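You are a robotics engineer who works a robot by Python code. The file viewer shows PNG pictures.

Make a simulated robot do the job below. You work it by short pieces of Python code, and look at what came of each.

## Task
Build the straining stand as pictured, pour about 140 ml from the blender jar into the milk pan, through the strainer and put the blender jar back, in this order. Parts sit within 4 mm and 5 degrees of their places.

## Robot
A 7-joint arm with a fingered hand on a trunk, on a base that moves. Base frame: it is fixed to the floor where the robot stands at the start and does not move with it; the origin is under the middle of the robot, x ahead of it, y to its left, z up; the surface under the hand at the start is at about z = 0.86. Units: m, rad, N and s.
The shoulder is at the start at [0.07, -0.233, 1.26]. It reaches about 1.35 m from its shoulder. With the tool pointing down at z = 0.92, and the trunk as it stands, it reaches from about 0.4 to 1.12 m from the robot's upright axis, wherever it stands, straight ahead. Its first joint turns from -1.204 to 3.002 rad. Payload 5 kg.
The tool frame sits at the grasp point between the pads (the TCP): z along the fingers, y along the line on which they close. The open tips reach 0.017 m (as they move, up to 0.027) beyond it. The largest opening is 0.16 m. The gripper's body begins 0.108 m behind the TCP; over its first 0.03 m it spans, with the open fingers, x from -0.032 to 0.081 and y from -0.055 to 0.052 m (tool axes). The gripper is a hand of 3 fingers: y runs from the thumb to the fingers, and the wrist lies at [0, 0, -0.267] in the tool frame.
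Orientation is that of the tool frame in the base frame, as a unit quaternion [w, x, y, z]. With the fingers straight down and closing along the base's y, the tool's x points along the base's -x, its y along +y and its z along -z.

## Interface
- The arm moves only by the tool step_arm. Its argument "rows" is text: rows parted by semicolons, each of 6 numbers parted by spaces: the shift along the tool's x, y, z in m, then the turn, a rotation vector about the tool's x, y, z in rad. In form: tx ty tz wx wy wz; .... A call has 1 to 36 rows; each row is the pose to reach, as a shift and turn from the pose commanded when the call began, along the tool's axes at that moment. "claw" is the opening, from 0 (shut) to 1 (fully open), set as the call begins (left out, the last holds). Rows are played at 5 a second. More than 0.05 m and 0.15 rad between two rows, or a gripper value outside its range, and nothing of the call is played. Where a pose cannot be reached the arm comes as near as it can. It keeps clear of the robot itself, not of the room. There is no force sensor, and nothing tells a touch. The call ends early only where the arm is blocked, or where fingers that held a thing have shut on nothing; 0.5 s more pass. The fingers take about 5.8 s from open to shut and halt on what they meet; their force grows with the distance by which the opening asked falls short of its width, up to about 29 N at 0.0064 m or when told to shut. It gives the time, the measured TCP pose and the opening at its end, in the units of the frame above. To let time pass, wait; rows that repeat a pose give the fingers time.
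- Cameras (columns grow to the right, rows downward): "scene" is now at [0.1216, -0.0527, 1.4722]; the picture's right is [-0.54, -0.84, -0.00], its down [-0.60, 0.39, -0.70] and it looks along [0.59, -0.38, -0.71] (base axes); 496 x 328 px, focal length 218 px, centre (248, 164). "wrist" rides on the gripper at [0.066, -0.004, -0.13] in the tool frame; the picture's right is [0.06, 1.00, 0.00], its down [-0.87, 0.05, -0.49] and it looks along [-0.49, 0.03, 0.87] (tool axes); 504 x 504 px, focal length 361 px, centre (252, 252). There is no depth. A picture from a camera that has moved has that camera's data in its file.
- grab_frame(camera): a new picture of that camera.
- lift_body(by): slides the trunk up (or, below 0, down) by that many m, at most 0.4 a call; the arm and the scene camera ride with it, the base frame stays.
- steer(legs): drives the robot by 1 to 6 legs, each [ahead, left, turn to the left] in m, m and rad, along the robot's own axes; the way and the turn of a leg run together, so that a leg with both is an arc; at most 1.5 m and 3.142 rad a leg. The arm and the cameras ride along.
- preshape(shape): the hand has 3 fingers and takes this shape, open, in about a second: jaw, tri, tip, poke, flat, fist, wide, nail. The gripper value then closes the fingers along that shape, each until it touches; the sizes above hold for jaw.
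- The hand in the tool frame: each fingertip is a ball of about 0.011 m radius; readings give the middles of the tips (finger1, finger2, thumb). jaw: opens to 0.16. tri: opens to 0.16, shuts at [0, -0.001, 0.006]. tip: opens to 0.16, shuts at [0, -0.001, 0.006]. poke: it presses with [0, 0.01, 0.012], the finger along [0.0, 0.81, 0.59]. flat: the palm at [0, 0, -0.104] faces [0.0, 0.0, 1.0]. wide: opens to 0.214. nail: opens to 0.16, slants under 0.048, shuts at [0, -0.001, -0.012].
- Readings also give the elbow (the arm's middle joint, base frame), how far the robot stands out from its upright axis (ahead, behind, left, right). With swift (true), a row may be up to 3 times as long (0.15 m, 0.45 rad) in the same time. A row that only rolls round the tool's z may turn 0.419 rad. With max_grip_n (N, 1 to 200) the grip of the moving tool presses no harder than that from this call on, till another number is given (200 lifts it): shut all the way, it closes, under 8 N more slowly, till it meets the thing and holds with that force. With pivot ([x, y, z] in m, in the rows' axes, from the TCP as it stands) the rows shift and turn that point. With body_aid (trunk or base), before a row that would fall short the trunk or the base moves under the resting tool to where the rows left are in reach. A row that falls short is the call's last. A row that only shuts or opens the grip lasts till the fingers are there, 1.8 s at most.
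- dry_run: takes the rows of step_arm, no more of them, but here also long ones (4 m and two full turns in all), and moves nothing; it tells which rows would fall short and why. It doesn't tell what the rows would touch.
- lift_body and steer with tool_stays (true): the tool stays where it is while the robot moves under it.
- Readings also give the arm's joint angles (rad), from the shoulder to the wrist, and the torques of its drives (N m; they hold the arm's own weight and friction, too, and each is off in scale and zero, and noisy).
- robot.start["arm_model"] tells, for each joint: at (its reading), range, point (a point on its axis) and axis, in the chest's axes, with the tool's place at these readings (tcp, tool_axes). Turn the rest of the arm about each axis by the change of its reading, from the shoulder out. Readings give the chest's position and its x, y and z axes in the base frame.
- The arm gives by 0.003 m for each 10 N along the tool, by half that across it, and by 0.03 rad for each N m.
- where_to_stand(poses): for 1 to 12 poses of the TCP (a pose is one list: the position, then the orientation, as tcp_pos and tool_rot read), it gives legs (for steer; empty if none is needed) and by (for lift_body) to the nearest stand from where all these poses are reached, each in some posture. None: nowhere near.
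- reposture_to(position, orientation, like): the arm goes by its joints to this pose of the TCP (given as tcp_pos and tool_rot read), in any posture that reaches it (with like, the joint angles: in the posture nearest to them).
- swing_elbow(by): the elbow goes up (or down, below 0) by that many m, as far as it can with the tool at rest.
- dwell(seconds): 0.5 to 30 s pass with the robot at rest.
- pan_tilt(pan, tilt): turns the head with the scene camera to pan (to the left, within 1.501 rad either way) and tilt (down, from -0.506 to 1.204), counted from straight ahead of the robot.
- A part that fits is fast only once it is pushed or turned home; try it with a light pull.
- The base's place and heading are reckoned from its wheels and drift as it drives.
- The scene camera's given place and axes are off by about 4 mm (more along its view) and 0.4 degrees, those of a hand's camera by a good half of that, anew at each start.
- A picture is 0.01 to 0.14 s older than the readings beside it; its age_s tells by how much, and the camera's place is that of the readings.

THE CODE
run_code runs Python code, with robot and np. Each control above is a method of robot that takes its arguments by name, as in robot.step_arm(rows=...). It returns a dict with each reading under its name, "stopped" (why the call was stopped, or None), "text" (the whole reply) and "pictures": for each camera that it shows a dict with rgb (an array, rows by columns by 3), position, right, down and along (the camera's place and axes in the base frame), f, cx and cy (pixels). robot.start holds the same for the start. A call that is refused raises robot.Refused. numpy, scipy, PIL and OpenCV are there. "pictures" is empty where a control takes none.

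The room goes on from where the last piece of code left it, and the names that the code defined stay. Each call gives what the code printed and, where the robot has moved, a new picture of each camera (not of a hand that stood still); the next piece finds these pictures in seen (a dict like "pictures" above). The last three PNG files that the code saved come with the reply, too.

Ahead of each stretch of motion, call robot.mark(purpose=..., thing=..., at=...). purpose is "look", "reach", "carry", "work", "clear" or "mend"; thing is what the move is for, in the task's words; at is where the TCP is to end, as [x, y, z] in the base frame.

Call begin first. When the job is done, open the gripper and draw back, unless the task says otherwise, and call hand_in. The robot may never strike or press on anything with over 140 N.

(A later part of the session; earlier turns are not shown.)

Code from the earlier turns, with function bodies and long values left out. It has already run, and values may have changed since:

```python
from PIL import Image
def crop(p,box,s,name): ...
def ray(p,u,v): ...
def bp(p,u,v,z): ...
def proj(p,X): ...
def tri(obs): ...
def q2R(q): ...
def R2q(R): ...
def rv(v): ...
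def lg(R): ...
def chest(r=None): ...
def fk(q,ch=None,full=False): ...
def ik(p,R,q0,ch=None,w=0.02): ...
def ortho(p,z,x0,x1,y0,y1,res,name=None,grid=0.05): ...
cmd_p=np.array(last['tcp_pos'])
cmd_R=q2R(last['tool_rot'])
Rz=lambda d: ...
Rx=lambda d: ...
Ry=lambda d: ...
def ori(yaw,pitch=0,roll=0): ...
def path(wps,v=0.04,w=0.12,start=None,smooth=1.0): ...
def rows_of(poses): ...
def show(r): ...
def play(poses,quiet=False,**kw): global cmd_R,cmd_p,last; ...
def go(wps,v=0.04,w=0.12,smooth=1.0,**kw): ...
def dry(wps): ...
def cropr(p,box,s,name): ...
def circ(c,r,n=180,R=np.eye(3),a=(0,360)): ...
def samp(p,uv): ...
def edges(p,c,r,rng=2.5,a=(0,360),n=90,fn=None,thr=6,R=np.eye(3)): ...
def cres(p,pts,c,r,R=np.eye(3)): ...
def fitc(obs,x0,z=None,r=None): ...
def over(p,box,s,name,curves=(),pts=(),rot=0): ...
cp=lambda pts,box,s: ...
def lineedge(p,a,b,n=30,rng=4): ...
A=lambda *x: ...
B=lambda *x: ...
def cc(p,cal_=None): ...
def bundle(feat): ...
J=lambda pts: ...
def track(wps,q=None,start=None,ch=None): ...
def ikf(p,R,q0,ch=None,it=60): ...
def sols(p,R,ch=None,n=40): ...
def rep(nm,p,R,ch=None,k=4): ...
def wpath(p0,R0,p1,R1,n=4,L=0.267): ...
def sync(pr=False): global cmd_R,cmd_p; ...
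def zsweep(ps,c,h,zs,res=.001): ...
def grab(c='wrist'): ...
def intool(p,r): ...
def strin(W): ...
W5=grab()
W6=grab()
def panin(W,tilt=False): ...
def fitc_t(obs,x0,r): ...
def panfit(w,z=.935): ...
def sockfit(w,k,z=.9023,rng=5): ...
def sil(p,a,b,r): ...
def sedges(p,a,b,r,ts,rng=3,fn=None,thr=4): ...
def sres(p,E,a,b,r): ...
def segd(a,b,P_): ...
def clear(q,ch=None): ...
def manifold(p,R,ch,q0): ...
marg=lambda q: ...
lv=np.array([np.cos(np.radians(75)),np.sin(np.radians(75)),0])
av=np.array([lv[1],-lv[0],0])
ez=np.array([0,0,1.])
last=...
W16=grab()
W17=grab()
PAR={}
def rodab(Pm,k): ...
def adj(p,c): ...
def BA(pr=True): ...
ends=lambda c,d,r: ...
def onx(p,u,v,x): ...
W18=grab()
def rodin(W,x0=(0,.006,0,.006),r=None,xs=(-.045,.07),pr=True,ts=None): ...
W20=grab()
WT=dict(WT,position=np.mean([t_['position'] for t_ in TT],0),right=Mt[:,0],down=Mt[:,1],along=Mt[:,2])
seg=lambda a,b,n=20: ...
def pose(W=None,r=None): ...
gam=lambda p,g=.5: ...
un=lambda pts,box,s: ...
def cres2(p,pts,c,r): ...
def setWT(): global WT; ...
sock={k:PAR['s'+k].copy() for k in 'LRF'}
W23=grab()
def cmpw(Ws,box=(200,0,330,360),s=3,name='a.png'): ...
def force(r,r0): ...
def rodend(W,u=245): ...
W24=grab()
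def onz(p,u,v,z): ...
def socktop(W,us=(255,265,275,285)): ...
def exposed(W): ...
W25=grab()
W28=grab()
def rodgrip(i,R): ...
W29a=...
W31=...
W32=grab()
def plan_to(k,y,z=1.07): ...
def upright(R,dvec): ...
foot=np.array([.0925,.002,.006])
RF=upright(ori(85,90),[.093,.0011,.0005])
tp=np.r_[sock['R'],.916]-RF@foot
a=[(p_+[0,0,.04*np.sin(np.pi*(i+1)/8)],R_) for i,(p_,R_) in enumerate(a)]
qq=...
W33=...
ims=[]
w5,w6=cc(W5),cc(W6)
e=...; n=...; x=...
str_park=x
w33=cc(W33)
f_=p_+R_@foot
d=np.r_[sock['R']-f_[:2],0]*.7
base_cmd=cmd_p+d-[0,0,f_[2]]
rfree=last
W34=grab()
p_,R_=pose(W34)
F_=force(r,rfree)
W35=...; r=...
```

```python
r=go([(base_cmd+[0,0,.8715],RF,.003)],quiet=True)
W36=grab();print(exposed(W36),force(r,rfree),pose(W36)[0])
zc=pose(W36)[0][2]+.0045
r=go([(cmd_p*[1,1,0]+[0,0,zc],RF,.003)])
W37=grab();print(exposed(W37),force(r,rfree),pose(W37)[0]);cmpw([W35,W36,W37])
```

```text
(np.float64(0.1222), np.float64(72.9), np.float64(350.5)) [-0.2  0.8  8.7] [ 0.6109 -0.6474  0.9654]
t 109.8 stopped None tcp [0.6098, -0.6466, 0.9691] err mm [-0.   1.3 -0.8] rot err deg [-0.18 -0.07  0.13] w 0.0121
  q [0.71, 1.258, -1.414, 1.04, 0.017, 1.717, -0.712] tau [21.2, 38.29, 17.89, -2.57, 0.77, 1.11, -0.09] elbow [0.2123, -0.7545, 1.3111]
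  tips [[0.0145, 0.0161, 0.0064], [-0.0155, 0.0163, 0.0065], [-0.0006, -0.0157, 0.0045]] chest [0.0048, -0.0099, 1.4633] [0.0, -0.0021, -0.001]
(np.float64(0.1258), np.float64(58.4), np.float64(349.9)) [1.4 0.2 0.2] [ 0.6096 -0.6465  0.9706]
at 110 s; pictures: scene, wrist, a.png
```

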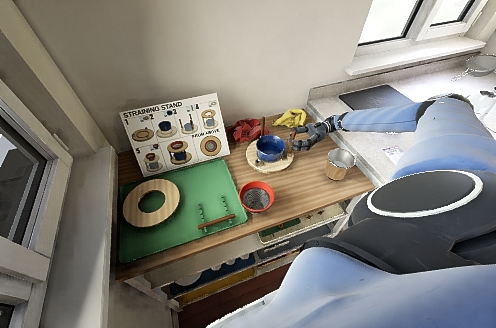

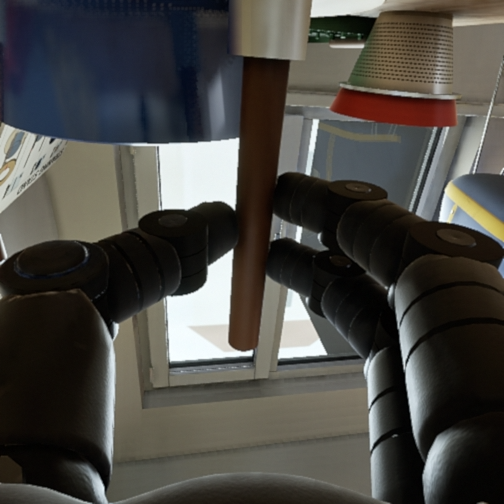

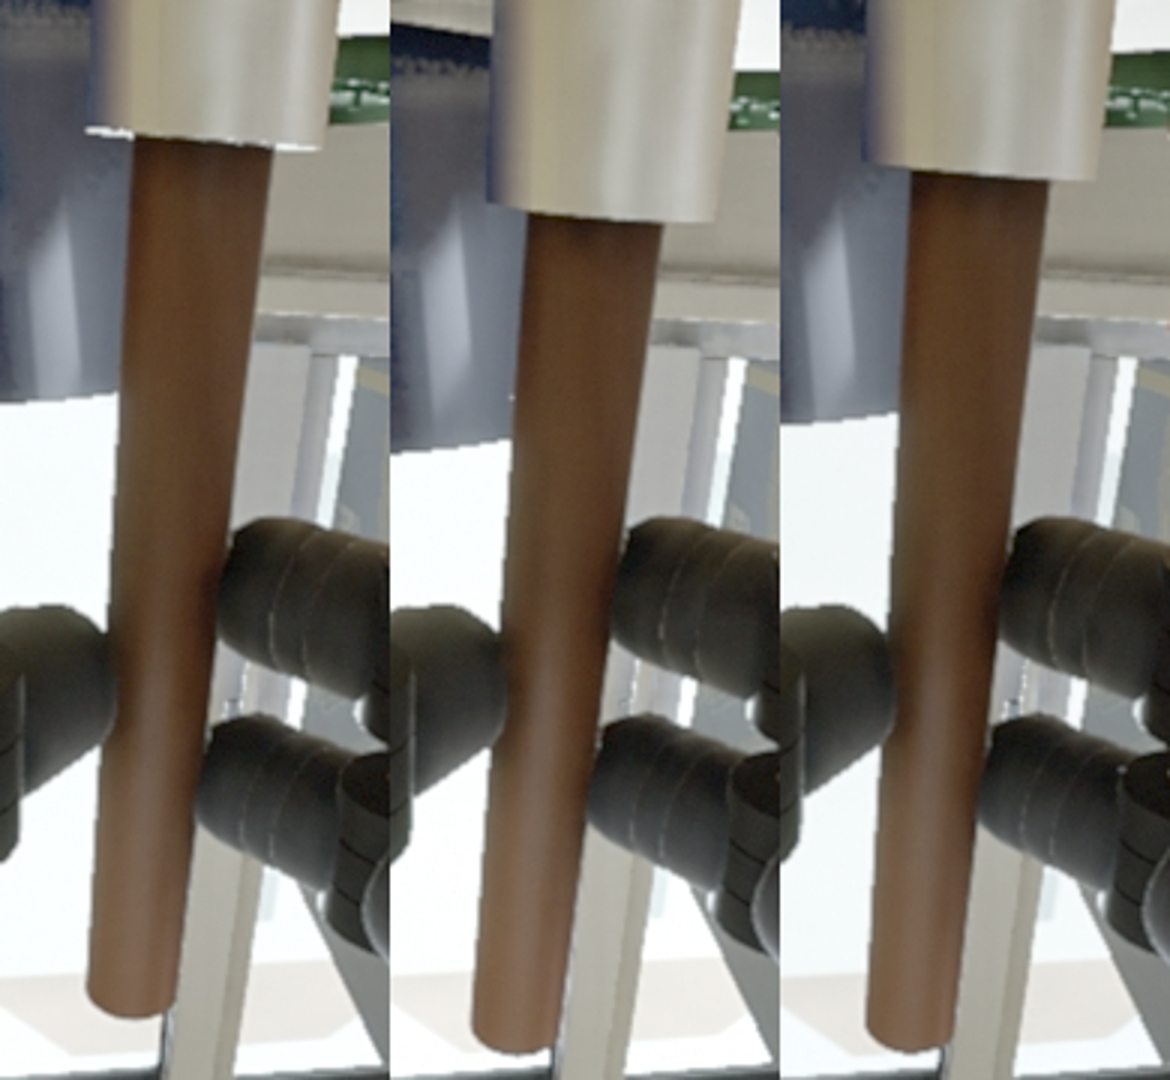

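```python
r=go([(cmd_p-[0,0,.004],RF,.004)],quiet=True)
robot.mark(purpose='clear',thing='second rod of the straining stand',at=[*map(float,cmd_p[:2]),1.11])
r=play([(cmd_p,RF)]*2+[(cmd_p+[0,0,.002],RF)],claw=0.25)
W38=grab();print(exposed(W38));rodin(W38)
RP=ori(75)@Rx(-6);g=rodgrip(0,RP)
up=cmd_p*[1,1,0]+[0,0,1.09]
a=wpath(up,RF,g+[.01,0,.16],RP,8);a=[(p_+[0,0,.05*np.sin(np.pi*(i+1)/8)**.5],R_) for i,(p_,R_) in enumerate(a)]
a=[(up,RF,.025)]+a
HP=np.array([[x_,y_,z_] for x_,ys,zs in[(.081,(-.018,.012),(-.108,-.15)),(.035,(-.055,0,.055),(-.104,-.167)),(.03,(-.07,.07),(-.05,)),(.027,(-.04,.04),(.017,)),(.045,(0,),(-.22,-.27))] for y_ in ys for z_ in zs])
def obst_clear(pp,obs,HP=HP):
    best={}
    for p_,R_ in pp:
        X=p_+HP@R_.T
        for k,(c,rr,zt) in obs.items():
            d=np.hypot(np.maximum(np.linalg.norm(X[:,:2]-c,axis=1)-rr,0),np.maximum(X[:,2]-zt,0)).min();best[k]=round(min(best.get(k,9),float(d)),3)
    return best
OB={'rodR':(sock['R'],.008,1.032),'rodF':(sock['F'],.008,1.032),'pan':(PAR['pan'][:2],.07,.941),'str':(str_park[:2],.069,.955),'jar':(np.array([.408,-.737]),.058,.985)}
c_=obst_clear(path(a,v=.01,w=.025),OB);print(c_)
d=dry(a+[(g,RP)])
if 'every row' in d['text'] and min(c_.values())>.02:
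    robot.mark(purpose='reach',thing='third rod of the straining stand',at=list(map(float,g)))
    r=go(a,v=.04,w=.1)
    r=go([(g+[0,0,.035],RP,.025)],claw=0.145)
    W39=grab();x=rodin(W39,x0=(-.004,.041,-.004,.041),xs=(-.0,.07));p_,R_=pose(W39);m=(p_+R_@[0,x[0],x[1]])@np.array([av,lv,ez]).T;print(m,p_-cmd_p)
```

```text
t 112.7 stopped None tcp [0.609, -0.6474, 0.9668] err mm [-0.8  0.5 -1.1] rot err deg [-0.12  0.1   0.18] w 0.0396
  q [0.71, 1.251, -1.415, 1.031, 0.017, 1.721, -0.71] tau [21.49, 38.32, 18.41, -2.65, 0.76, 0.9, -0.24] elbow [0.2112, -0.7537, 1.3111]
  tips [[0.015, 0.0297, 0.0067], [-0.0156, 0.0305, 0.0078], [-0.0001, -0.0321, 0.0054]] chest [0.0049, -0.0111, 1.4631] [0.0, -0.0021, -0.001]
(np.float64(0.1239), np.float64(67.5), np.float64(350.8))
rod y,z at tcp [2.  5.1] at foot [2.7 4.4] res 0.11 120
{'rodR': 0.013, 'rodF': 0.105, 'pan': 0.007, 'str': 0.076, 'jar': 0.078}
every row is in reach
fingertips at the last pose, as now bent (base frame): [[0.484, -0.164, 0.883], [0.49, -0.135, 0.882], [0.547, -0.166, 0.877]]
at 113 s; pictures: scene, wrist
```

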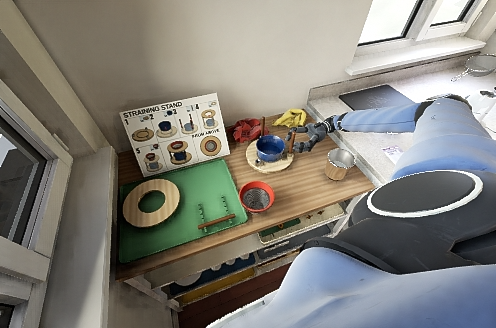

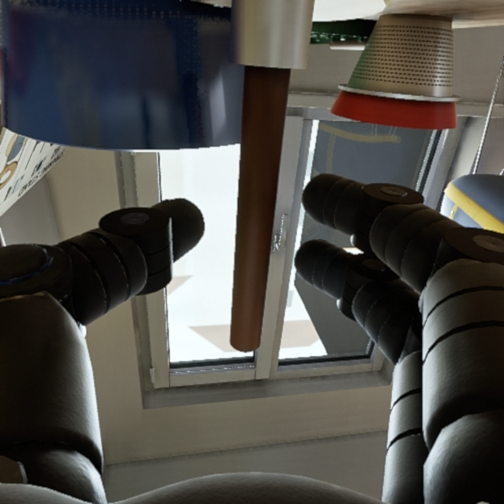

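```python
up=cmd_p*[1,1,0]+[0,0,1.11]
a=wpath(up,RF,g+[.01,0,.16],RP,8);a=[(p_+[-.035*np.sin(np.pi*min(1,(i+1)/5)),0,.05*abs(np.sin(np.pi*(i+1)/8))**.5],R_) for i,(p_,R_) in enumerate(a)]
a=[(up,RF,.025)]+a
c_=obst_clear(path(a,v=.01,w=.025)[5:],OB);print(c_)
d=dry(a+[(g,RP)])
if 'every row' in d['text'] and min(c_.values())>.025:
    robot.mark(purpose='reach',thing='third rod of the straining stand',at=list(map(float,g)))
    r=go(a,v=.04,w=.1);W39a=grab()
    r=go([(g+[0,0,.035],RP,.025)],claw=0.145)
    W39=grab();x=rodin(W39,x0=(-.004,.041,-.004,.041),xs=(-.0,.07));p_,R_=pose(W39);m=(p_+R_@[0,x[0],x[1]])@np.array([av,lv,ez]).T;print(m,p_-cmd_p)
```

```text
{'rodR': 0.035, 'rodF': 0.122, 'pan': 0.123, 'str': 0.082, 'jar': 0.107}
every row is in reach
fingertips at the last pose, as now bent (base frame): [[0.484, -0.164, 0.883], [0.49, -0.135, 0.882], [0.547, -0.166, 0.877]]
t 120.1 stopped None tcp [0.5248, -0.1576, 1.045] err mm [-2.1  0.1 -0.2] rot err deg [-0.32 -0.07 -0.21] w 0.0397
  q [1.85, 0.663, -2.07, 2.297, -1.164, 0.052, 0.262] tau [33.29, -3.94, 19.47, -0.36, -0.07, 0.17, -0.18] elbow [0.5203, -0.5512, 1.5702]
  tips [[0.015, 0.0297, 0.0067], [-0.0156, 0.0305, 0.0078], [-0.0001, -0.0321, 0.0054]] chest [0.0061, -0.0052, 1.4599] [0.0, -0.0021, -0.001]
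t 121.9 stopped None tcp [0.5176, -0.1582, 0.9215] err mm [ 0.7 -0.5  1.3] rot err deg [0.13 0.12 0.02] w 0.0233
  q [1.665, 0.632, -2.161, 2.201, -1.066, -0.14, 0.175] tau [34.29, -1.39, 19.22, 3.96, 0.03, 0.14, -0.3] elbow [0.5411, -0.5374, 1.4802]
  tips [[0.0153, 0.0216, 0.0056], [-0.0144, 0.0222, 0.0072], [-0.0002, -0.0228, 0.0045]] chest [0.0063, -0.0051, 1.4598] [0.0, -0.0021, -0.001]
rod y,z at tcp [-2.8 42.2] at foot [-2.8 44.7] res 0.11 120
[ 0.5396 -0.0188  0.8791] [ 0.0011 -0.0007  0.0012]
at 122 s; pictures: scene, wrist
```

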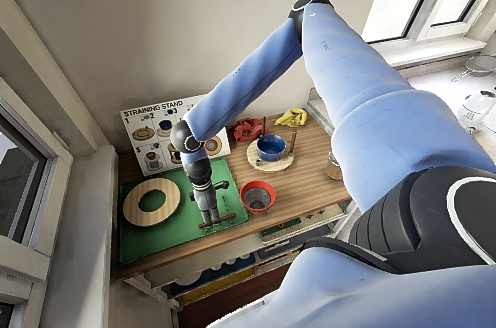

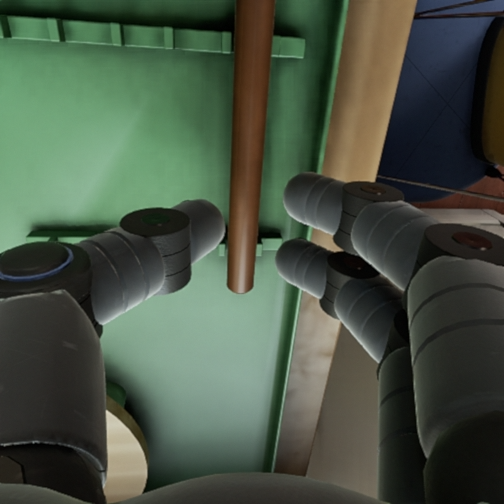

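```python
e=p_-cmd_p;g_=g-.7*e
r=go([(g_,RP,.008)]);W40=grab();x=rodin(W40)
if abs(x[0])<.004 and abs(r['tcp_pos'][2]-g[2])<.003:
    r=play([(cmd_p,cmd_R)]*3,claw=0.03,max_grip_n=7.5);W41=grab();rodin(W41)
    pg,Rg=pose(W41);print('rod centre in tool',Rg.T@(av*m[0]+lv*(-.037)+ez*.8785-pg))
    if .011<r['gripper_width']<.018:
        robot.mark(purpose='carry',thing='third rod of the straining stand',at=[*map(float,sock['L']),.975])
        r=go([(cmd_p+[0,0,.02],RP,.008),([cmd_p[0]+.04,cmd_p[1],1.06],ori(70),.03)],max_grip_n=18)
        W42=grab();x42=rodin(W42)
        for y in(15,10):plan_to('L',y,1.04)
        cmpw([W32,W41,W42])
```

```text
t 123.5 stopped None tcp [0.5165, -0.1567, 0.8856] err mm [0.4 0.5 1.3] rot err deg [0.13 0.12 0.02] w 0.0233
  q [1.606, 0.621, -2.173, 2.161, -1.042, -0.185, 0.145] tau [33.72, -0.23, 18.29, 4.7, 0.0, 0.06, -0.31] elbow [0.5426, -0.5357, 1.4536]
  tips [[0.0153, 0.0216, 0.0056], [-0.0144, 0.0222, 0.0072], [0.0002, -0.0239, 0.0035]] chest [0.0063, -0.0051, 1.4599] [0.0, -0.0021, -0.001]
rod y,z at tcp [-0.9  4.2] at foot [-1.   6.3] res 0.18 120
t 124.9 stopped None tcp [0.5163, -0.1568, 0.8851] err mm [0.2 0.4 0.8] rot err deg [0.13 0.12 0.02] w 0.0139
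  q [1.606, 0.621, -2.173, 2.162, -1.042, -0.187, 0.145] tau [33.37, -0.36, 18.52, 5.53, 0.0, 0.45, -0.27] elbow [0.5426, -0.5357, 1.4536]
  tips [[0.0158, 0.0151, 0.0066], [-0.0151, 0.0144, 0.0064], [-0.0002, -0.0189, 0.0044]] chest [0.0064, -0.0053, 1.4598] [0.0, -0.0021, -0.001]
rod y,z at tcp [-0.5  2.6] at foot [-0.6  2.3] res 0.26 119
rod centre in tool [ 0.0189 -0.001   0.0068]
t 127.3 stopped None tcp [0.5575, -0.1565, 1.0591] err mm [ 1.4  0.7 -0.9] rot err deg [0.12 0.23 0.05] w 0.0137
  q [1.876, 0.648, -2.065, 2.29, -1.185, -0.01, 0.354] tau [33.01, -4.96, 19.99, -1.18, -0.13, 0.08, -0.28] elbow [0.5237, -0.545, 1.5856]
  tips [[0.0158, 0.0151, 0.0066], [-0.0151, 0.0144, 0.0064], [0.0002, -0.0184, 0.0049]] chest [0.0043, -0.0047, 1.46] [0.0, -0.0021, -0.001]
rod y,z at tcp [-0.2  2.5] at foot [-0.3  3.6] res 0.13 120
L 15 end [ 0.99  1.3  -2.26  1.9   1.26 -0.07 -0.46] clear 0.125 min margin 0.14 elbow [ 0.21 -0.76  1.34] feet [array([ 0.54, -0.25,  1.03]), array([ 0.56, -0.27,  1.  ]), array([ 0.58, -0.29,  0.98]), array([ 0.6 , -0.31,  0.97]), array([ 0.62, -0.34,  0.96]), array([ 0.63, -0.38,  0.95]), array([ 0.64, -0.43,  0.95]), array([ 0.65, -0.48,  0.95])]
every row is in reach
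fingertips at the last pose, as now bent (base frame): [[0.649, -0.465, 0.951], [0.649, -0.465, 0.981], [0.655, -0.498, 0.966]]
L 10 end [ 0.96  1.27 -2.24  1.93  1.32 -0.17 -0.52] clear 0.143 min margin 0.14 elbow [ 0.22 -0.76  1.33] feet [array([ 0.54, -0.25,  1.03]), array([ 0.56, -0.27,  1.  ]), array([ 0.58, -0.28,  0.98]), array([ 0.6 , -0.31,  0.97]), array([ 0.62, -0.34,  0.96]), array([ 0.64, -0.38,  0.95]), array([ 0.64, -0.42,  0.95]), array([ 0.65, -0.48,  0.95])]
every row is in reach
fingertips at the last pose, as now bent (base frame): [[0.65, -0.465, 0.951], [0.65, -0.465, 0.981], [0.654, -0.498, 0.966]]
at 127 s; pictures: scene, wrist, a.png
```

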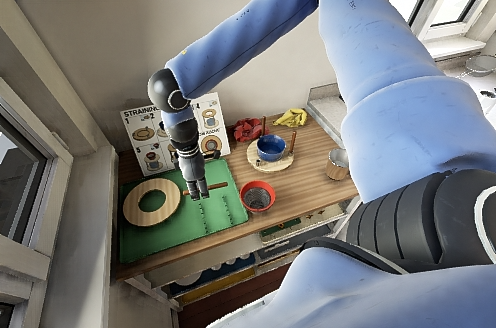

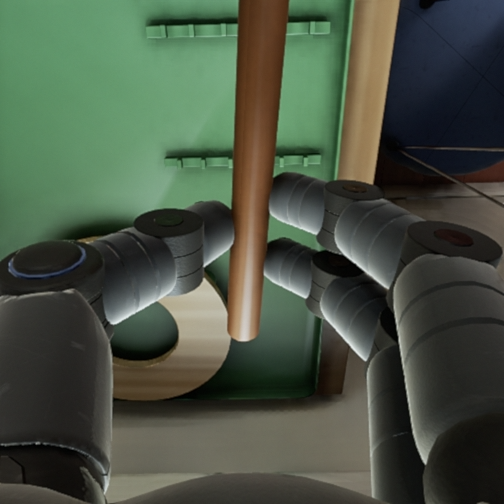

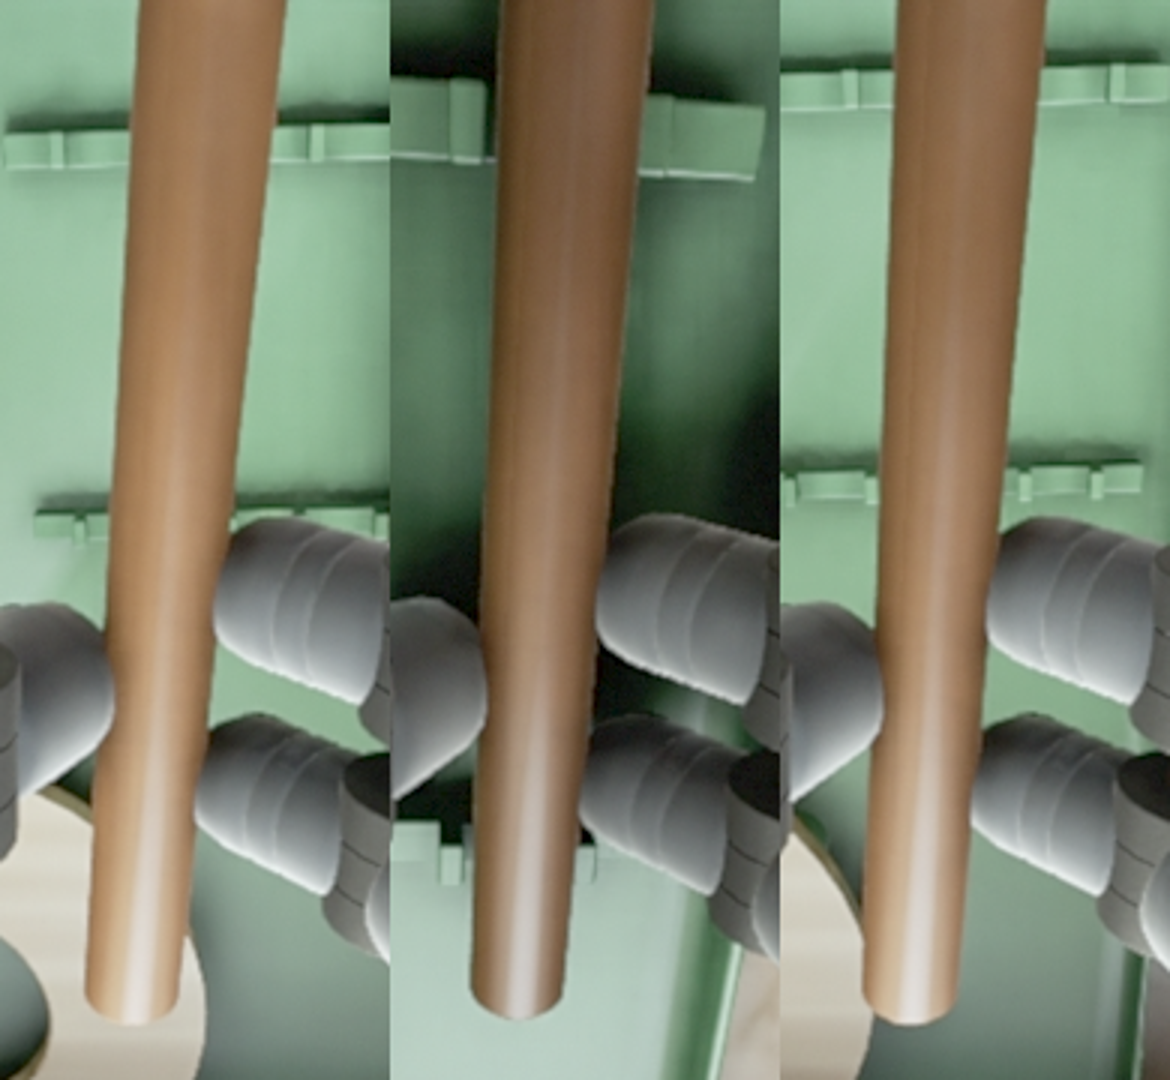

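```python
foot=np.array([.093,-.0003,.0048]);RF=ori(13,90)
tp=np.r_[sock['L'],.916]-RF@foot
a=wpath(cmd_p,cmd_R,tp+[0,0,.045],RF,8);a=[(p_+[0,0,.04*np.sin(np.pi*(i+1)/8)],R_) for i,(p_,R_) in enumerate(a)]+[(tp,RF,.015)]
c_=obst_clear(path(a,v=.01,w=.025),OB,np.vstack([HP,foot]));print(c_,obst_clear([(tp-[0,0,.036],RF)],OB))
d=dry(a+[(tp-[0,0,.04],RF)])
if 'every row' in d['text'] and min(c_.values())>.02:
    r=go(a,v=.035,w=.09)
    W43=grab();p_,R_=pose(W43);print('foot',p_+R_@foot,'socket',sock['L'],clear(np.array(r['joint angles'])));rodin(W43)
    cmpw([W42,W43]);over(gam(cc(W43)),(0,0,504,200),3,'b.png',[circ([*PAR['pan'][:2],.938],PAR['pan'][3],100)],pts=proj(cc(W43),np.array([PAR['cardline'],PAR['above'],[*sock['F'],1.032]])),rot=180)
```

```text
{'rodR': 0.075, 'rodF': 0.122, 'pan': 0.026, 'str': 0.055, 'jar': 0.13} {'rodR': 0.075, 'rodF': 0.122, 'pan': 0.002, 'str': 0.052, 'jar': 0.13}
every row is in reach
fingertips at the last pose, as now bent (base frame): [[0.649, -0.464, 0.954], [0.649, -0.464, 0.984], [0.655, -0.497, 0.969]]
t 132.8 stopped None tcp [0.6494, -0.4789, 1.0084] err mm [ 2.8  1.  -0.6] rot err deg [0.23 0.11 0.07] w 0.0137
  q [0.934, 1.363, -2.119, 2.011, 1.18, -0.112, -0.531] tau [15.78, 24.5, 14.46, 8.86, 2.06, 0.69, -0.24] elbow [0.1768, -0.7742, 1.3556]
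  tips [[0.0158, 0.0151, 0.0066], [-0.0151, 0.0144, 0.0064], [0.0002, -0.0184, 0.0049]] chest [0.003, -0.0085, 1.4588] [0.0, -0.0021, -0.001]
foot [ 0.6529 -0.4781  0.9161] socket [ 0.6514 -0.4792] 0.14499698711390385
rod y,z at tcp [-0.6 18. ] at foot [ 0.2 -3.8] res 0.32 120
at 133 s; pictures: scene, wrist, a.png, b.png
```

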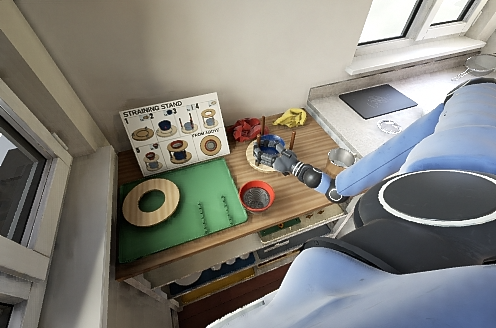

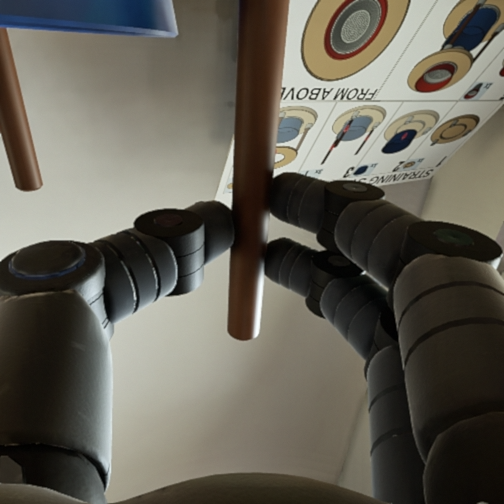

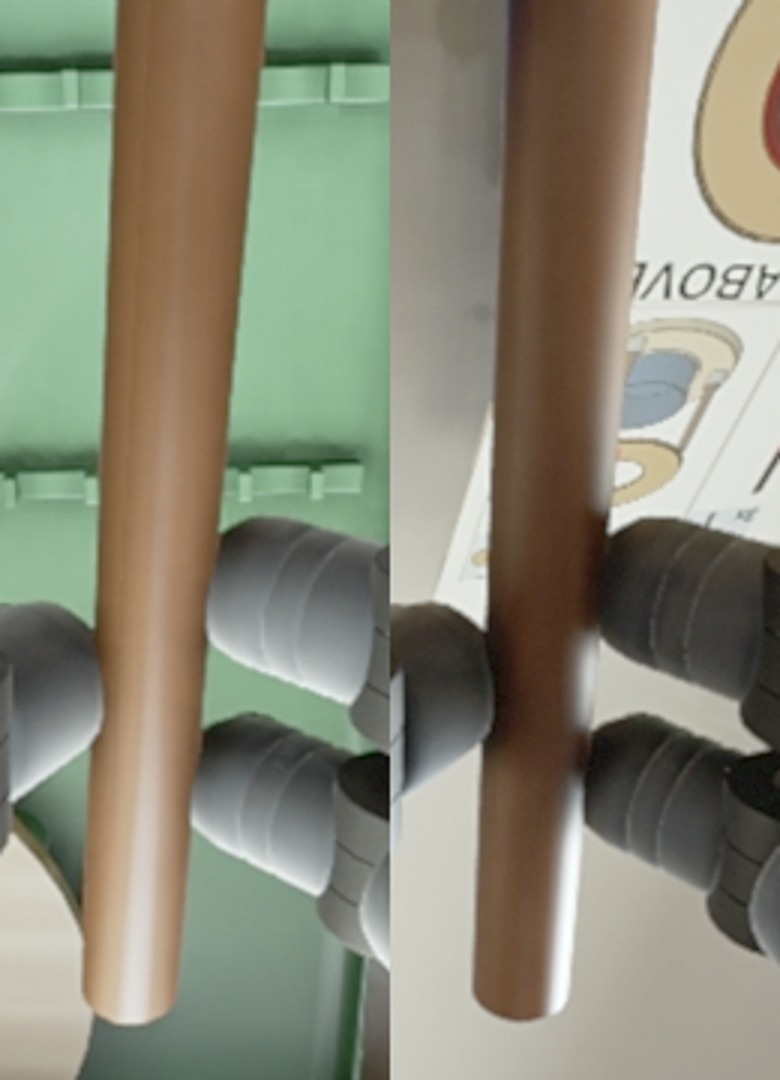

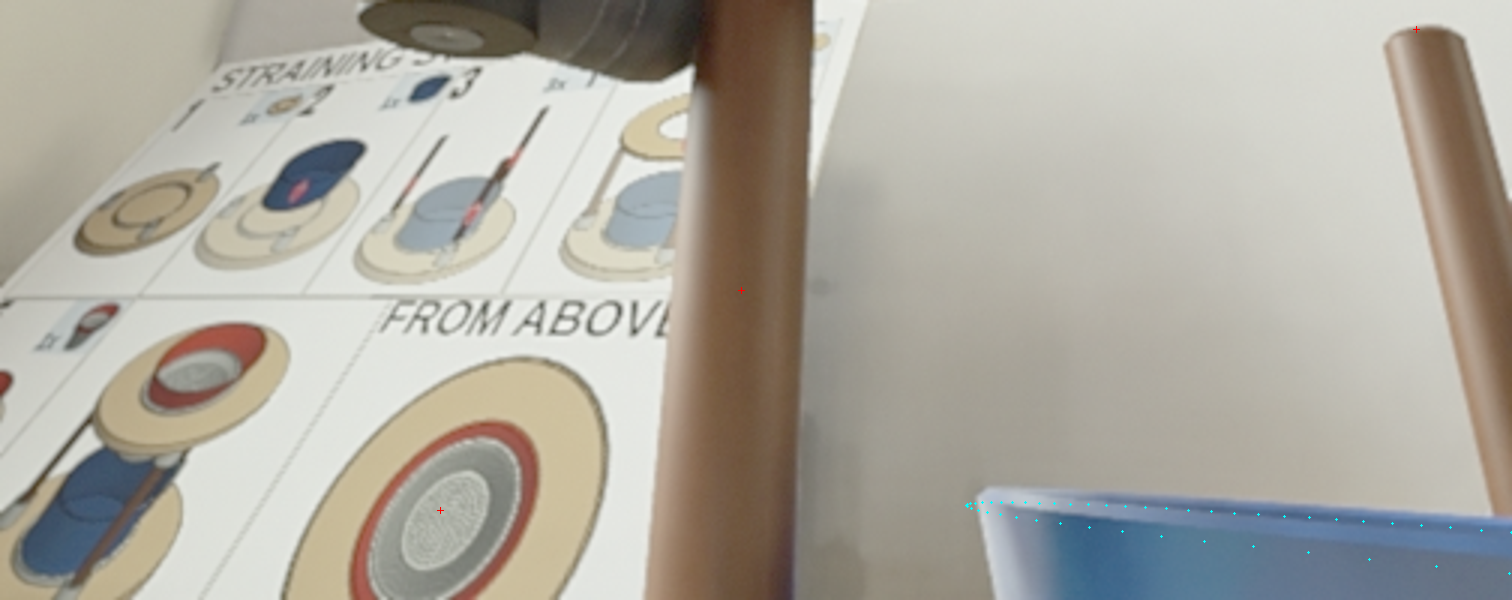

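```python
f_=p_+R_@foot
d=np.r_[sock['L']-f_[:2],0]*.8+[.0002,-.0008,0];base_cmd=cmd_p+d-[0,0,f_[2]];rfree=last
robot.mark(purpose='work',thing='third rod into the left socket',at=list(map(float,base_cmd+[0,0,.882])))
r=go([(base_cmd+[0,0,.911],RF,.004),(base_cmd+[0,0,.897],RF,.004)])
W44=grab();p_,R_=pose(W44);F_=force(r,rfree);print('foot',p_+R_@foot,F_,rodend(W43,240),rodend(W44,240))
if F_[2]<3 and abs(rodend(W44,240)-rodend(W43,240))<3:
    r=go([(base_cmd+[0,0,.877],RF,.004)],max_grip_n=29)
    W45=grab();print(exposed(W45),force(r,rfree),pose(W45)[0]);cmpw([W43,W44,W45])
```

```text
t 134.5 stopped None tcp [0.6472, -0.4817, 0.9893] err mm [ 1.6 -0.1 -0.6] rot err deg [0.23 0.11 0.07] w 0.0137
  q [0.853, 1.342, -2.056, 1.97, 1.19, -0.099, -0.524] tau [15.87, 26.4, 13.05, 8.24, 1.98, 0.64, -0.19] elbow [0.1776, -0.7716, 1.3422]
  tips [[0.0158, 0.0151, 0.0066], [-0.0151, 0.0144, 0.0064], [0.0002, -0.0184, 0.0049]] chest [0.0028, -0.0084, 1.4591] [0.0, -0.0021, -0.001]
foot [ 0.6521 -0.4796  0.8967] [1.9 0.7 0.3] 339.0 340.0
t 136.4 stopped None tcp [0.6467, -0.4806, 0.9739] err mm [1.1 1.  4. ] rot err deg [ 0.21 -0.38 -0.01] w 0.0136
  q [0.827, 1.314, -2.053, 1.934, 1.218, -0.093, -0.517] tau [10.1, 24.91, 3.51, 4.44, -0.84, -0.66, -0.18] elbow [0.1877, -0.7697, 1.3289]
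  tips [[0.0158, 0.0151, 0.0066], [-0.0151, 0.0144, 0.0064], [0.0005, -0.017, 0.0039]] chest [0.0023, -0.008, 1.4586] [0.0, -0.0021, -0.001]
(np.float64(0.125), np.float64(41.8), np.float64(342.0)) [5.4 2.1 9.8] [ 0.6463 -0.4804  0.9745]
at 136 s; pictures: scene, wrist, a.png
```

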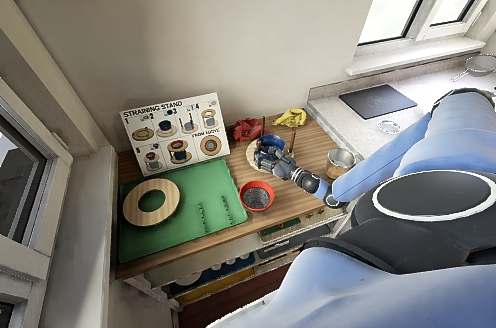

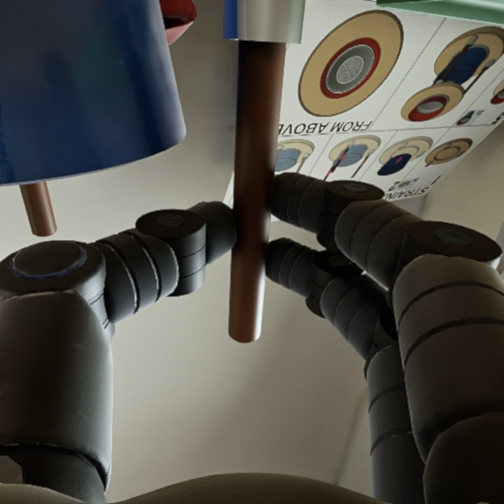

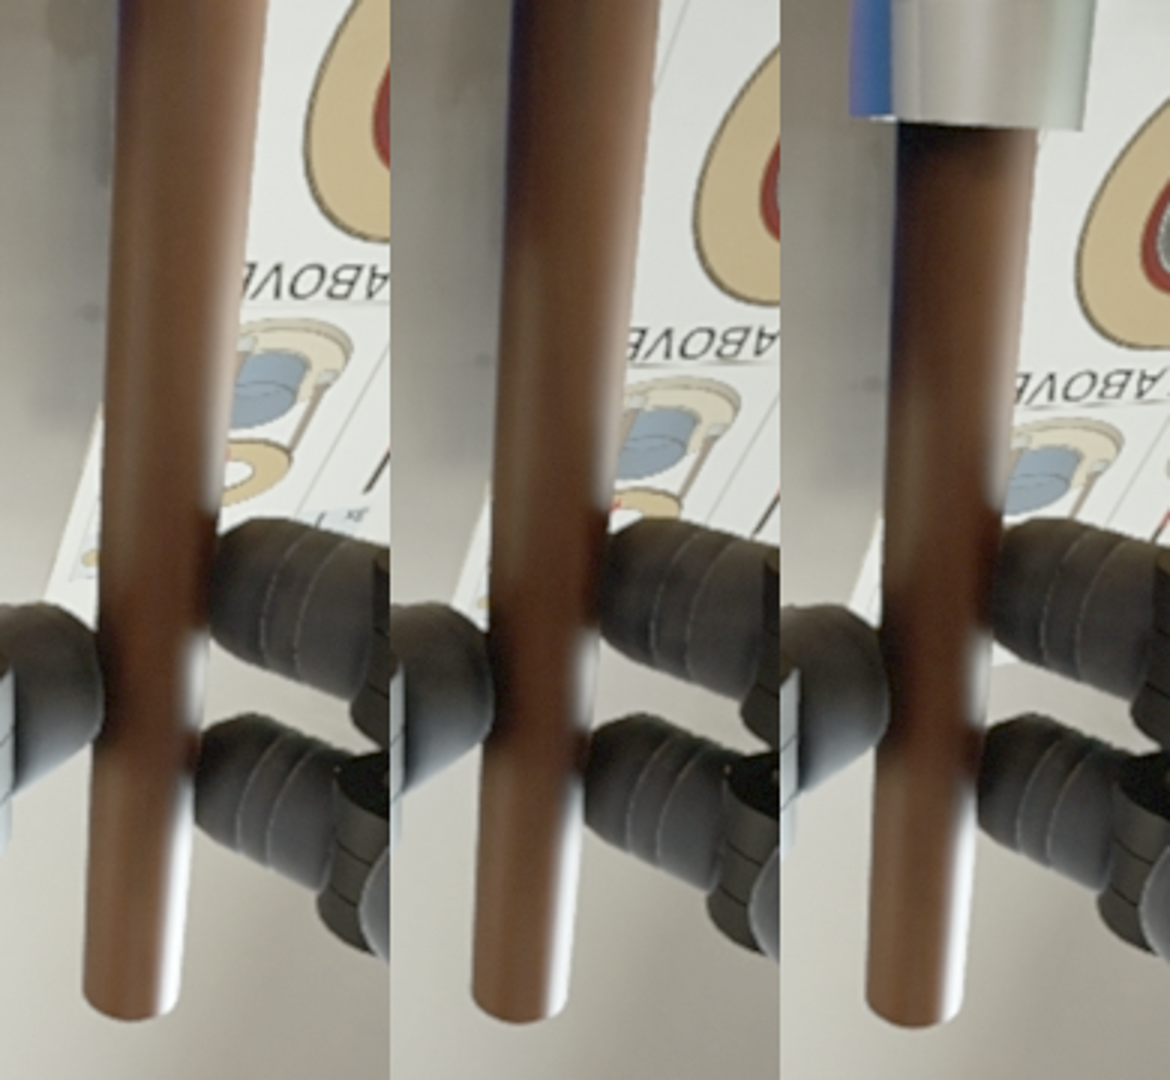

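```python
robot.mark(purpose='clear',thing='third rod of the straining stand',at=[*map(float,cmd_p[:2]),1.1])
r=play([(cmd_p+[0,0,z],RF) for z in(.001,.002,.004)],claw=0.3)
W46=grab();print(exposed(W46))
w16,w17,w18,w20,w28,w24=[cc(W) for W in(W16,W17,W18,W20,W28,W24)];w32=cc(W32);w29a=cc(W29a);w31=cc(W31)
x=PAR['ringo'].copy();xi=np.r_[x[:3],.055]
for k in range(2):
    x,e,n=fitc([(w,edges(w,x[:3],x[3],3,a=a_,n=30,fn=(-1,0,0),thr=3)) for w,a_ in((w16,(-20,170)),(w20,(60,170)),(w32,(60,170)),(w29a,(60,150)),(w17,(130,185)))],x,z=.889)
    xi,e2,n2=fitc([(w,edges(w,xi[:3],xi[3],3,a=(170,300),n=30,fn=(1,0,0),thr=3)) for w in(w16,w20,w32,w17)],xi,z=.889)
print(x,e,n,xi,e2,n2);ring_o=x
def rs(phi,z,R_=.098):return np.array([ring_o[0]+R_*np.cos(np.radians(phi)),ring_o[1]+R_*np.sin(np.radians(phi)),z])
bx=(290,0,400,70);e28=un([(750,500),(962,510),(378,450),(548,460)],bx,12)
def azi(w,uv): d=ray(w,*uv);return np.arctan2(d[1],d[0])
for (ua,ub),ph in(((e28[0],e28[1]),np.arange(270,350,.25)),((e28[2],e28[3]),np.arange(30,120,.25))):
    am=(azi(w28,ua)+azi(w28,ub))/2;dd=np.array([rs(p,0)[:2]-w28['position'][:2] for p in ph]);j=np.argmin(abs(np.arctan2(dd[:,1],dd[:,0])-am))
    print('phi',ph[j],'r',abs(azi(w28,ua)-azi(w28,ub))/2*np.linalg.norm(dd[j]))
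for nm,uv in(('top',(850,358)),('under',(850,440)),('foot',(850,577))):
    d=ray(w28,*un(uv,bx,12));print(nm,w28['position'][2]+d[2]/np.hypot(*d[:2])*.64)
ims=[]
for w,bx_ in((w17,(200,340,290,420)),(w18,(200,390,290,470)),(w31,(120,400,210,480))):
    over(gam(w),bx_,6,'t.png',[circ(ring_o[:3],ring_o[3],200)]+[circ(rs(p,.865),.015,30) for p in(185,190,195)],rot=180);ims.append(np.array(Image.open('t.png')))
Image.fromarray(np.hstack(ims)).save('a.png')
```

```text
t 138.4 stopped None tcp [0.6444, -0.4801, 0.9751] err mm [-1.2  1.5  1.2] rot err deg [ 0.14  0.18 -0.18] w 0.0485
  q [0.829, 1.321, -2.051, 1.944, 1.21, -0.096, -0.52] tau [15.77, 27.11, 13.03, 8.54, 2.0, 0.72, -0.22] elbow [0.1875, -0.7702, 1.3303]
  tips [[0.0148, 0.0338, 0.0063], [-0.016, 0.034, 0.0066], [0.0004, -0.0362, 0.0039]] chest [0.0018, -0.0083, 1.4599] [0.0, -0.0021, -0.001]
(np.float64(0.1206), np.float64(43.5), np.float64(335.8))
[0.7442 0.0031 0.889  0.1147] 0.5 136 [0.7451 0.0041 0.889  0.0573] 0.29 91
phi 315.5 r 0.013584123690942324
phi 75.0 r 0.013172880516379087
top 0.8888874726309137
under 0.8801440810482896
foot 0.8658283864885852
at 138 s; pictures: scene, wrist, t.png, a.png
```

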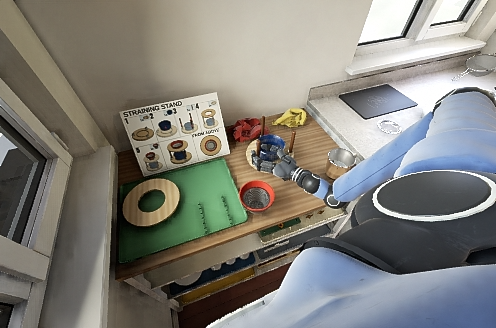

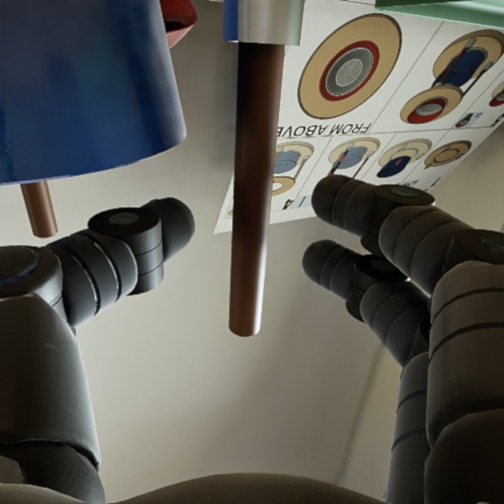

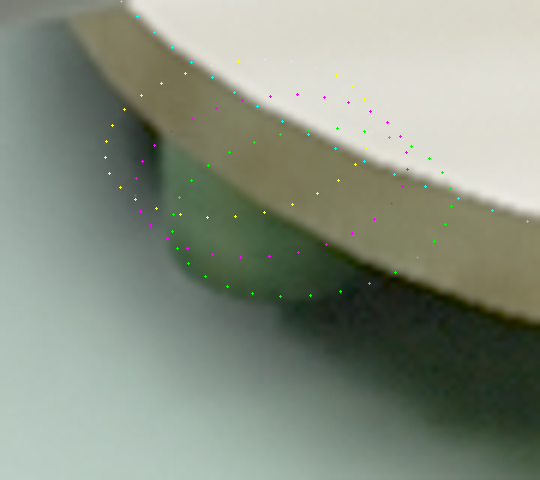

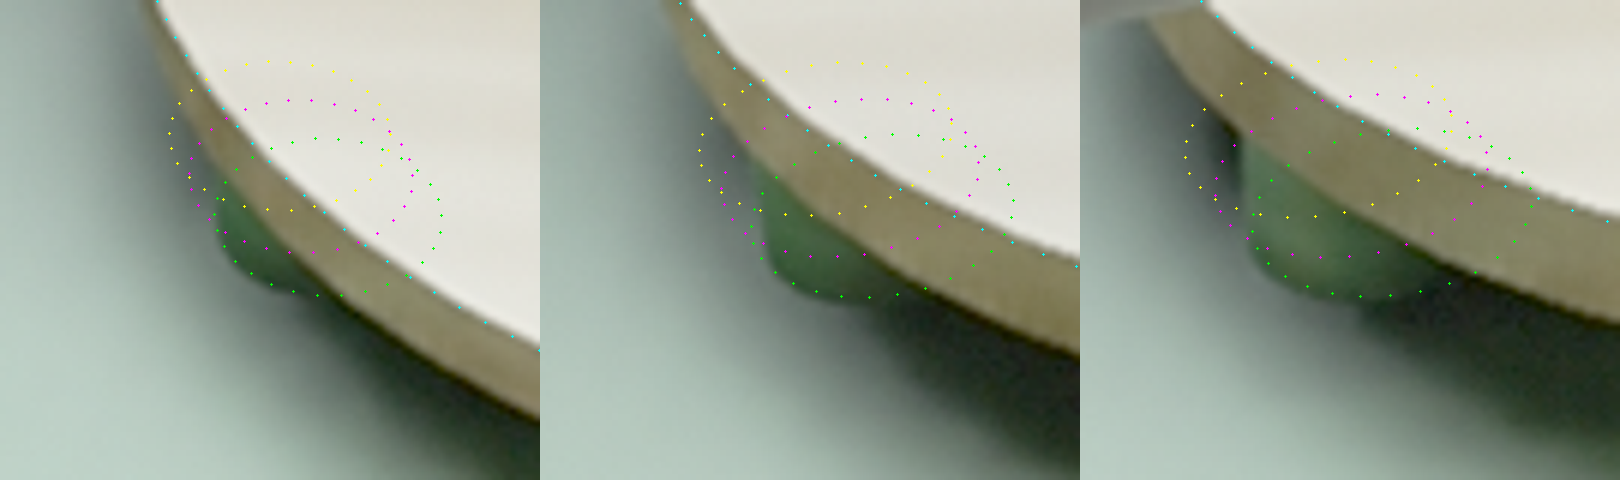

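```python
Cb=np.mean([sock[k] for k in 'LRF'],0);print(Cb,[np.degrees(np.arctan2(*(sock[k]-Cb)[::-1])).round(1) for k in 'LRF'])
rc=np.array([.7446,.0036]);un_=lambda d:np.array([np.cos(np.radians(d)),np.sin(np.radians(d))])
OB['rodL']=(sock['L'],.008,1.032)
for yaw in(45,60,75):
    gp=np.r_[rc+.0857*un_(yaw+90),.89];pl=np.r_[Cb+.0857*un_(yaw+120),1.045]
    up=cmd_p*[1,1,0]+[-.01,0,1.09]
    a=wpath(up,RF,gp+[0,0,.15],ori(yaw),8);a=[(up,RF,.025)]+[(p_+[-.03*np.sin(np.pi*(i+1)/8),0,.03*np.sin(np.pi*(i+1)/8)],R_) for i,(p_,R_) in enumerate(a)]
    b=[(gp,ori(yaw)),(gp+[0,0,.2],ori(yaw)),(pl+[0,0,.05],ori(yaw+30)),(pl,ori(yaw+30))]
    qq=np.array(last['joint angles']);print(yaw,obst_clear(path(a,v=.01,w=.025)[5:],OB))
    for w_ in a+b:
        qq,e=ikf(w_[0],w_[1],qq)
    print(qq.round(2),[w_[0].round(2) for w_ in a]);dry(a+b)
```

```text
[ 0.6773 -0.5734] [np.float64(105.4), np.float64(-134.9), np.float64(-14.8)]
45 {'rodR': 0.081, 'rodF': 0.134, 'pan': 0.104, 'str': 0.067, 'jar': 0.144, 'rodL': 0.027}
[ 1.83  1.32 -2.    1.97 -1.38 -0.02 -0.67] [array([ 0.64, -0.48,  1.09]), array([ 0.65, -0.39,  1.08]), array([ 0.67, -0.31,  1.06]), array([ 0.67, -0.24,  1.05]), array([ 0.68, -0.17,  1.04]), array([ 0.68, -0.1 ,  1.03]), array([ 0.68, -0.04,  1.03]), array([0.68, 0.01, 1.03]), array([0.68, 0.06, 1.04])]
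every row is in reach
fingertips at the last pose, as now bent (base frame): [[0.558, -0.557, 1.039], [0.566, -0.528, 1.039], [0.629, -0.561, 1.041]]
60 {'rodR': 0.081, 'rodF': 0.134, 'pan': 0.104, 'str': 0.068, 'jar': 0.144, 'rodL': 0.027}
[ 1.86  1.35 -2.04  1.95 -1.37 -0.01 -0.98] [array([ 0.64, -0.48,  1.09]), array([ 0.65, -0.39,  1.08]), array([ 0.66, -0.31,  1.07]), array([ 0.66, -0.23,  1.05]), array([ 0.66, -0.16,  1.04]), array([ 0.66, -0.1 ,  1.03]), array([ 0.66, -0.05,  1.03]), array([0.67, 0.  , 1.03]), array([0.67, 0.05, 1.04])]
every row is in reach
fingertips at the last pose, as now bent (base frame): [[0.558, -0.588, 1.039], [0.558, -0.558, 1.039], [0.628, -0.573, 1.041]]
75 {'rodR': 0.082, 'rodF': 0.135, 'pan': 0.104, 'str': 0.069, 'jar': 0.144, 'rodL': 0.029}
[ 1.88  1.36 -2.06  1.91 -1.37 -0.   -1.29] [array([ 0.64, -0.48,  1.09]), array([ 0.65, -0.39,  1.08]), array([ 0.65, -0.3 ,  1.07]), array([ 0.66, -0.22,  1.06]), array([ 0.65, -0.16,  1.04]), array([ 0.65, -0.1 ,  1.03]), array([ 0.65, -0.05,  1.03]), array([ 0.66, -0.01,  1.03]), array([0.66, 0.03, 1.04])]
every row is in reach
fingertips at the last pose, as now bent (base frame): [[0.565, -0.619, 1.039], [0.558, -0.59, 1.039], [0.629, -0.586, 1.041]]
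at 138 s; pictures: scene, wrist
```

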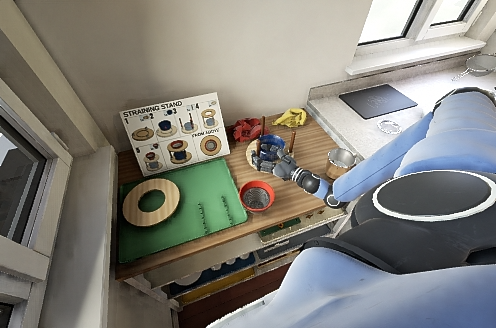

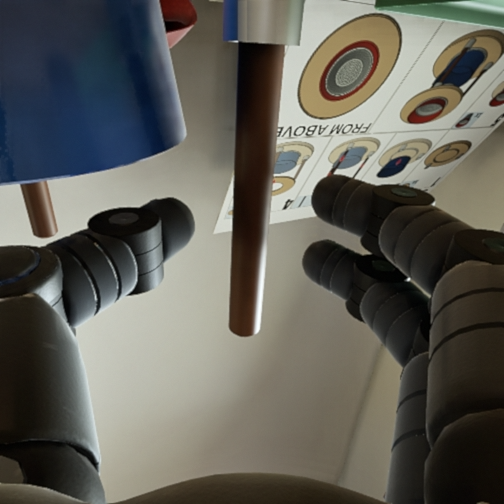

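```python
RG=ori(45);gp=np.r_[rc+.0857*un_(135),.89]
up=cmd_p*[1,1,0]+[-.01,0,1.09]
r=go([(up,RF,.025)]);W47=grab()
robot.mark(purpose='reach',thing='top ring of the straining stand',at=list(map(float,gp)))
a=wpath(up,RF,gp+[0,0,.13],RG,8);a=[(p_+[-.03*np.sin(np.pi*(i+1)/8),0,.03*np.sin(np.pi*(i+1)/8)],R_) for i,(p_,R_) in enumerate(a)]+[(gp+[0,0,.045],RG,.025)]
d=dry(a+[(gp,RG)])
if 'every row' in d['text']:
    r=go(a,v=.04,w=.1,claw=0.48);W48=grab();w48=cc(W48)
    over(gam(w48,.7),(0,0,504,400),2,'a.png',[circ([*rc,.889],.1143),circ([*rc,.889],.0573),circ([*rc,.879],.0573)])
Image.fromarray(W47['rgb']).rotate(180).resize((1008,1008)).save('b.png')
```

```text
t 140.1 stopped None tcp [0.6352, -0.4816, 1.0895] err mm [-0.4  0.  -0.5] rot err deg [ 0.05  0.25 -0.09] w 0.0486
  q [0.897, 1.513, -1.96, 2.166, 1.037, -0.126, -0.553] tau [12.81, 24.83, 15.46, 9.0, 2.09, 0.74, -0.2] elbow [0.112, -0.794, 1.4051]
  tips [[0.0148, 0.0338, 0.0063], [-0.016, 0.034, 0.0066], [0.0004, -0.0362, 0.0039]] chest [0.0029, -0.0089, 1.4588] [0.0, -0.0021, -0.001]
every row is in reach
fingertips at the last pose, as now bent (base frame): [[0.65, 0.078, 0.884], [0.671, 0.099, 0.884], [0.71, 0.039, 0.886]]
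t 145.2 stopped None tcp [0.6822, 0.0647, 0.9343] err mm [-1.8  0.5 -0.7] rot err deg [-0.15  0.06  0.18] w 0.0761
  q [1.614, 0.216, -1.983, 1.749, -1.169, -0.031, 0.73] tau [40.66, 0.58, 23.47, -0.34, -0.05, -0.03, -0.17] elbow [0.6272, -0.3199, 1.4659]
  tips [[0.0149, 0.049, 0.006], [-0.0144, 0.0486, 0.0058], [-0.0002, -0.0511, 0.0041]] chest [0.0074, -0.0032, 1.4579] [0.0, -0.0021, -0.001]
at 145 s; pictures: scene, wrist, a.png, b.png
```

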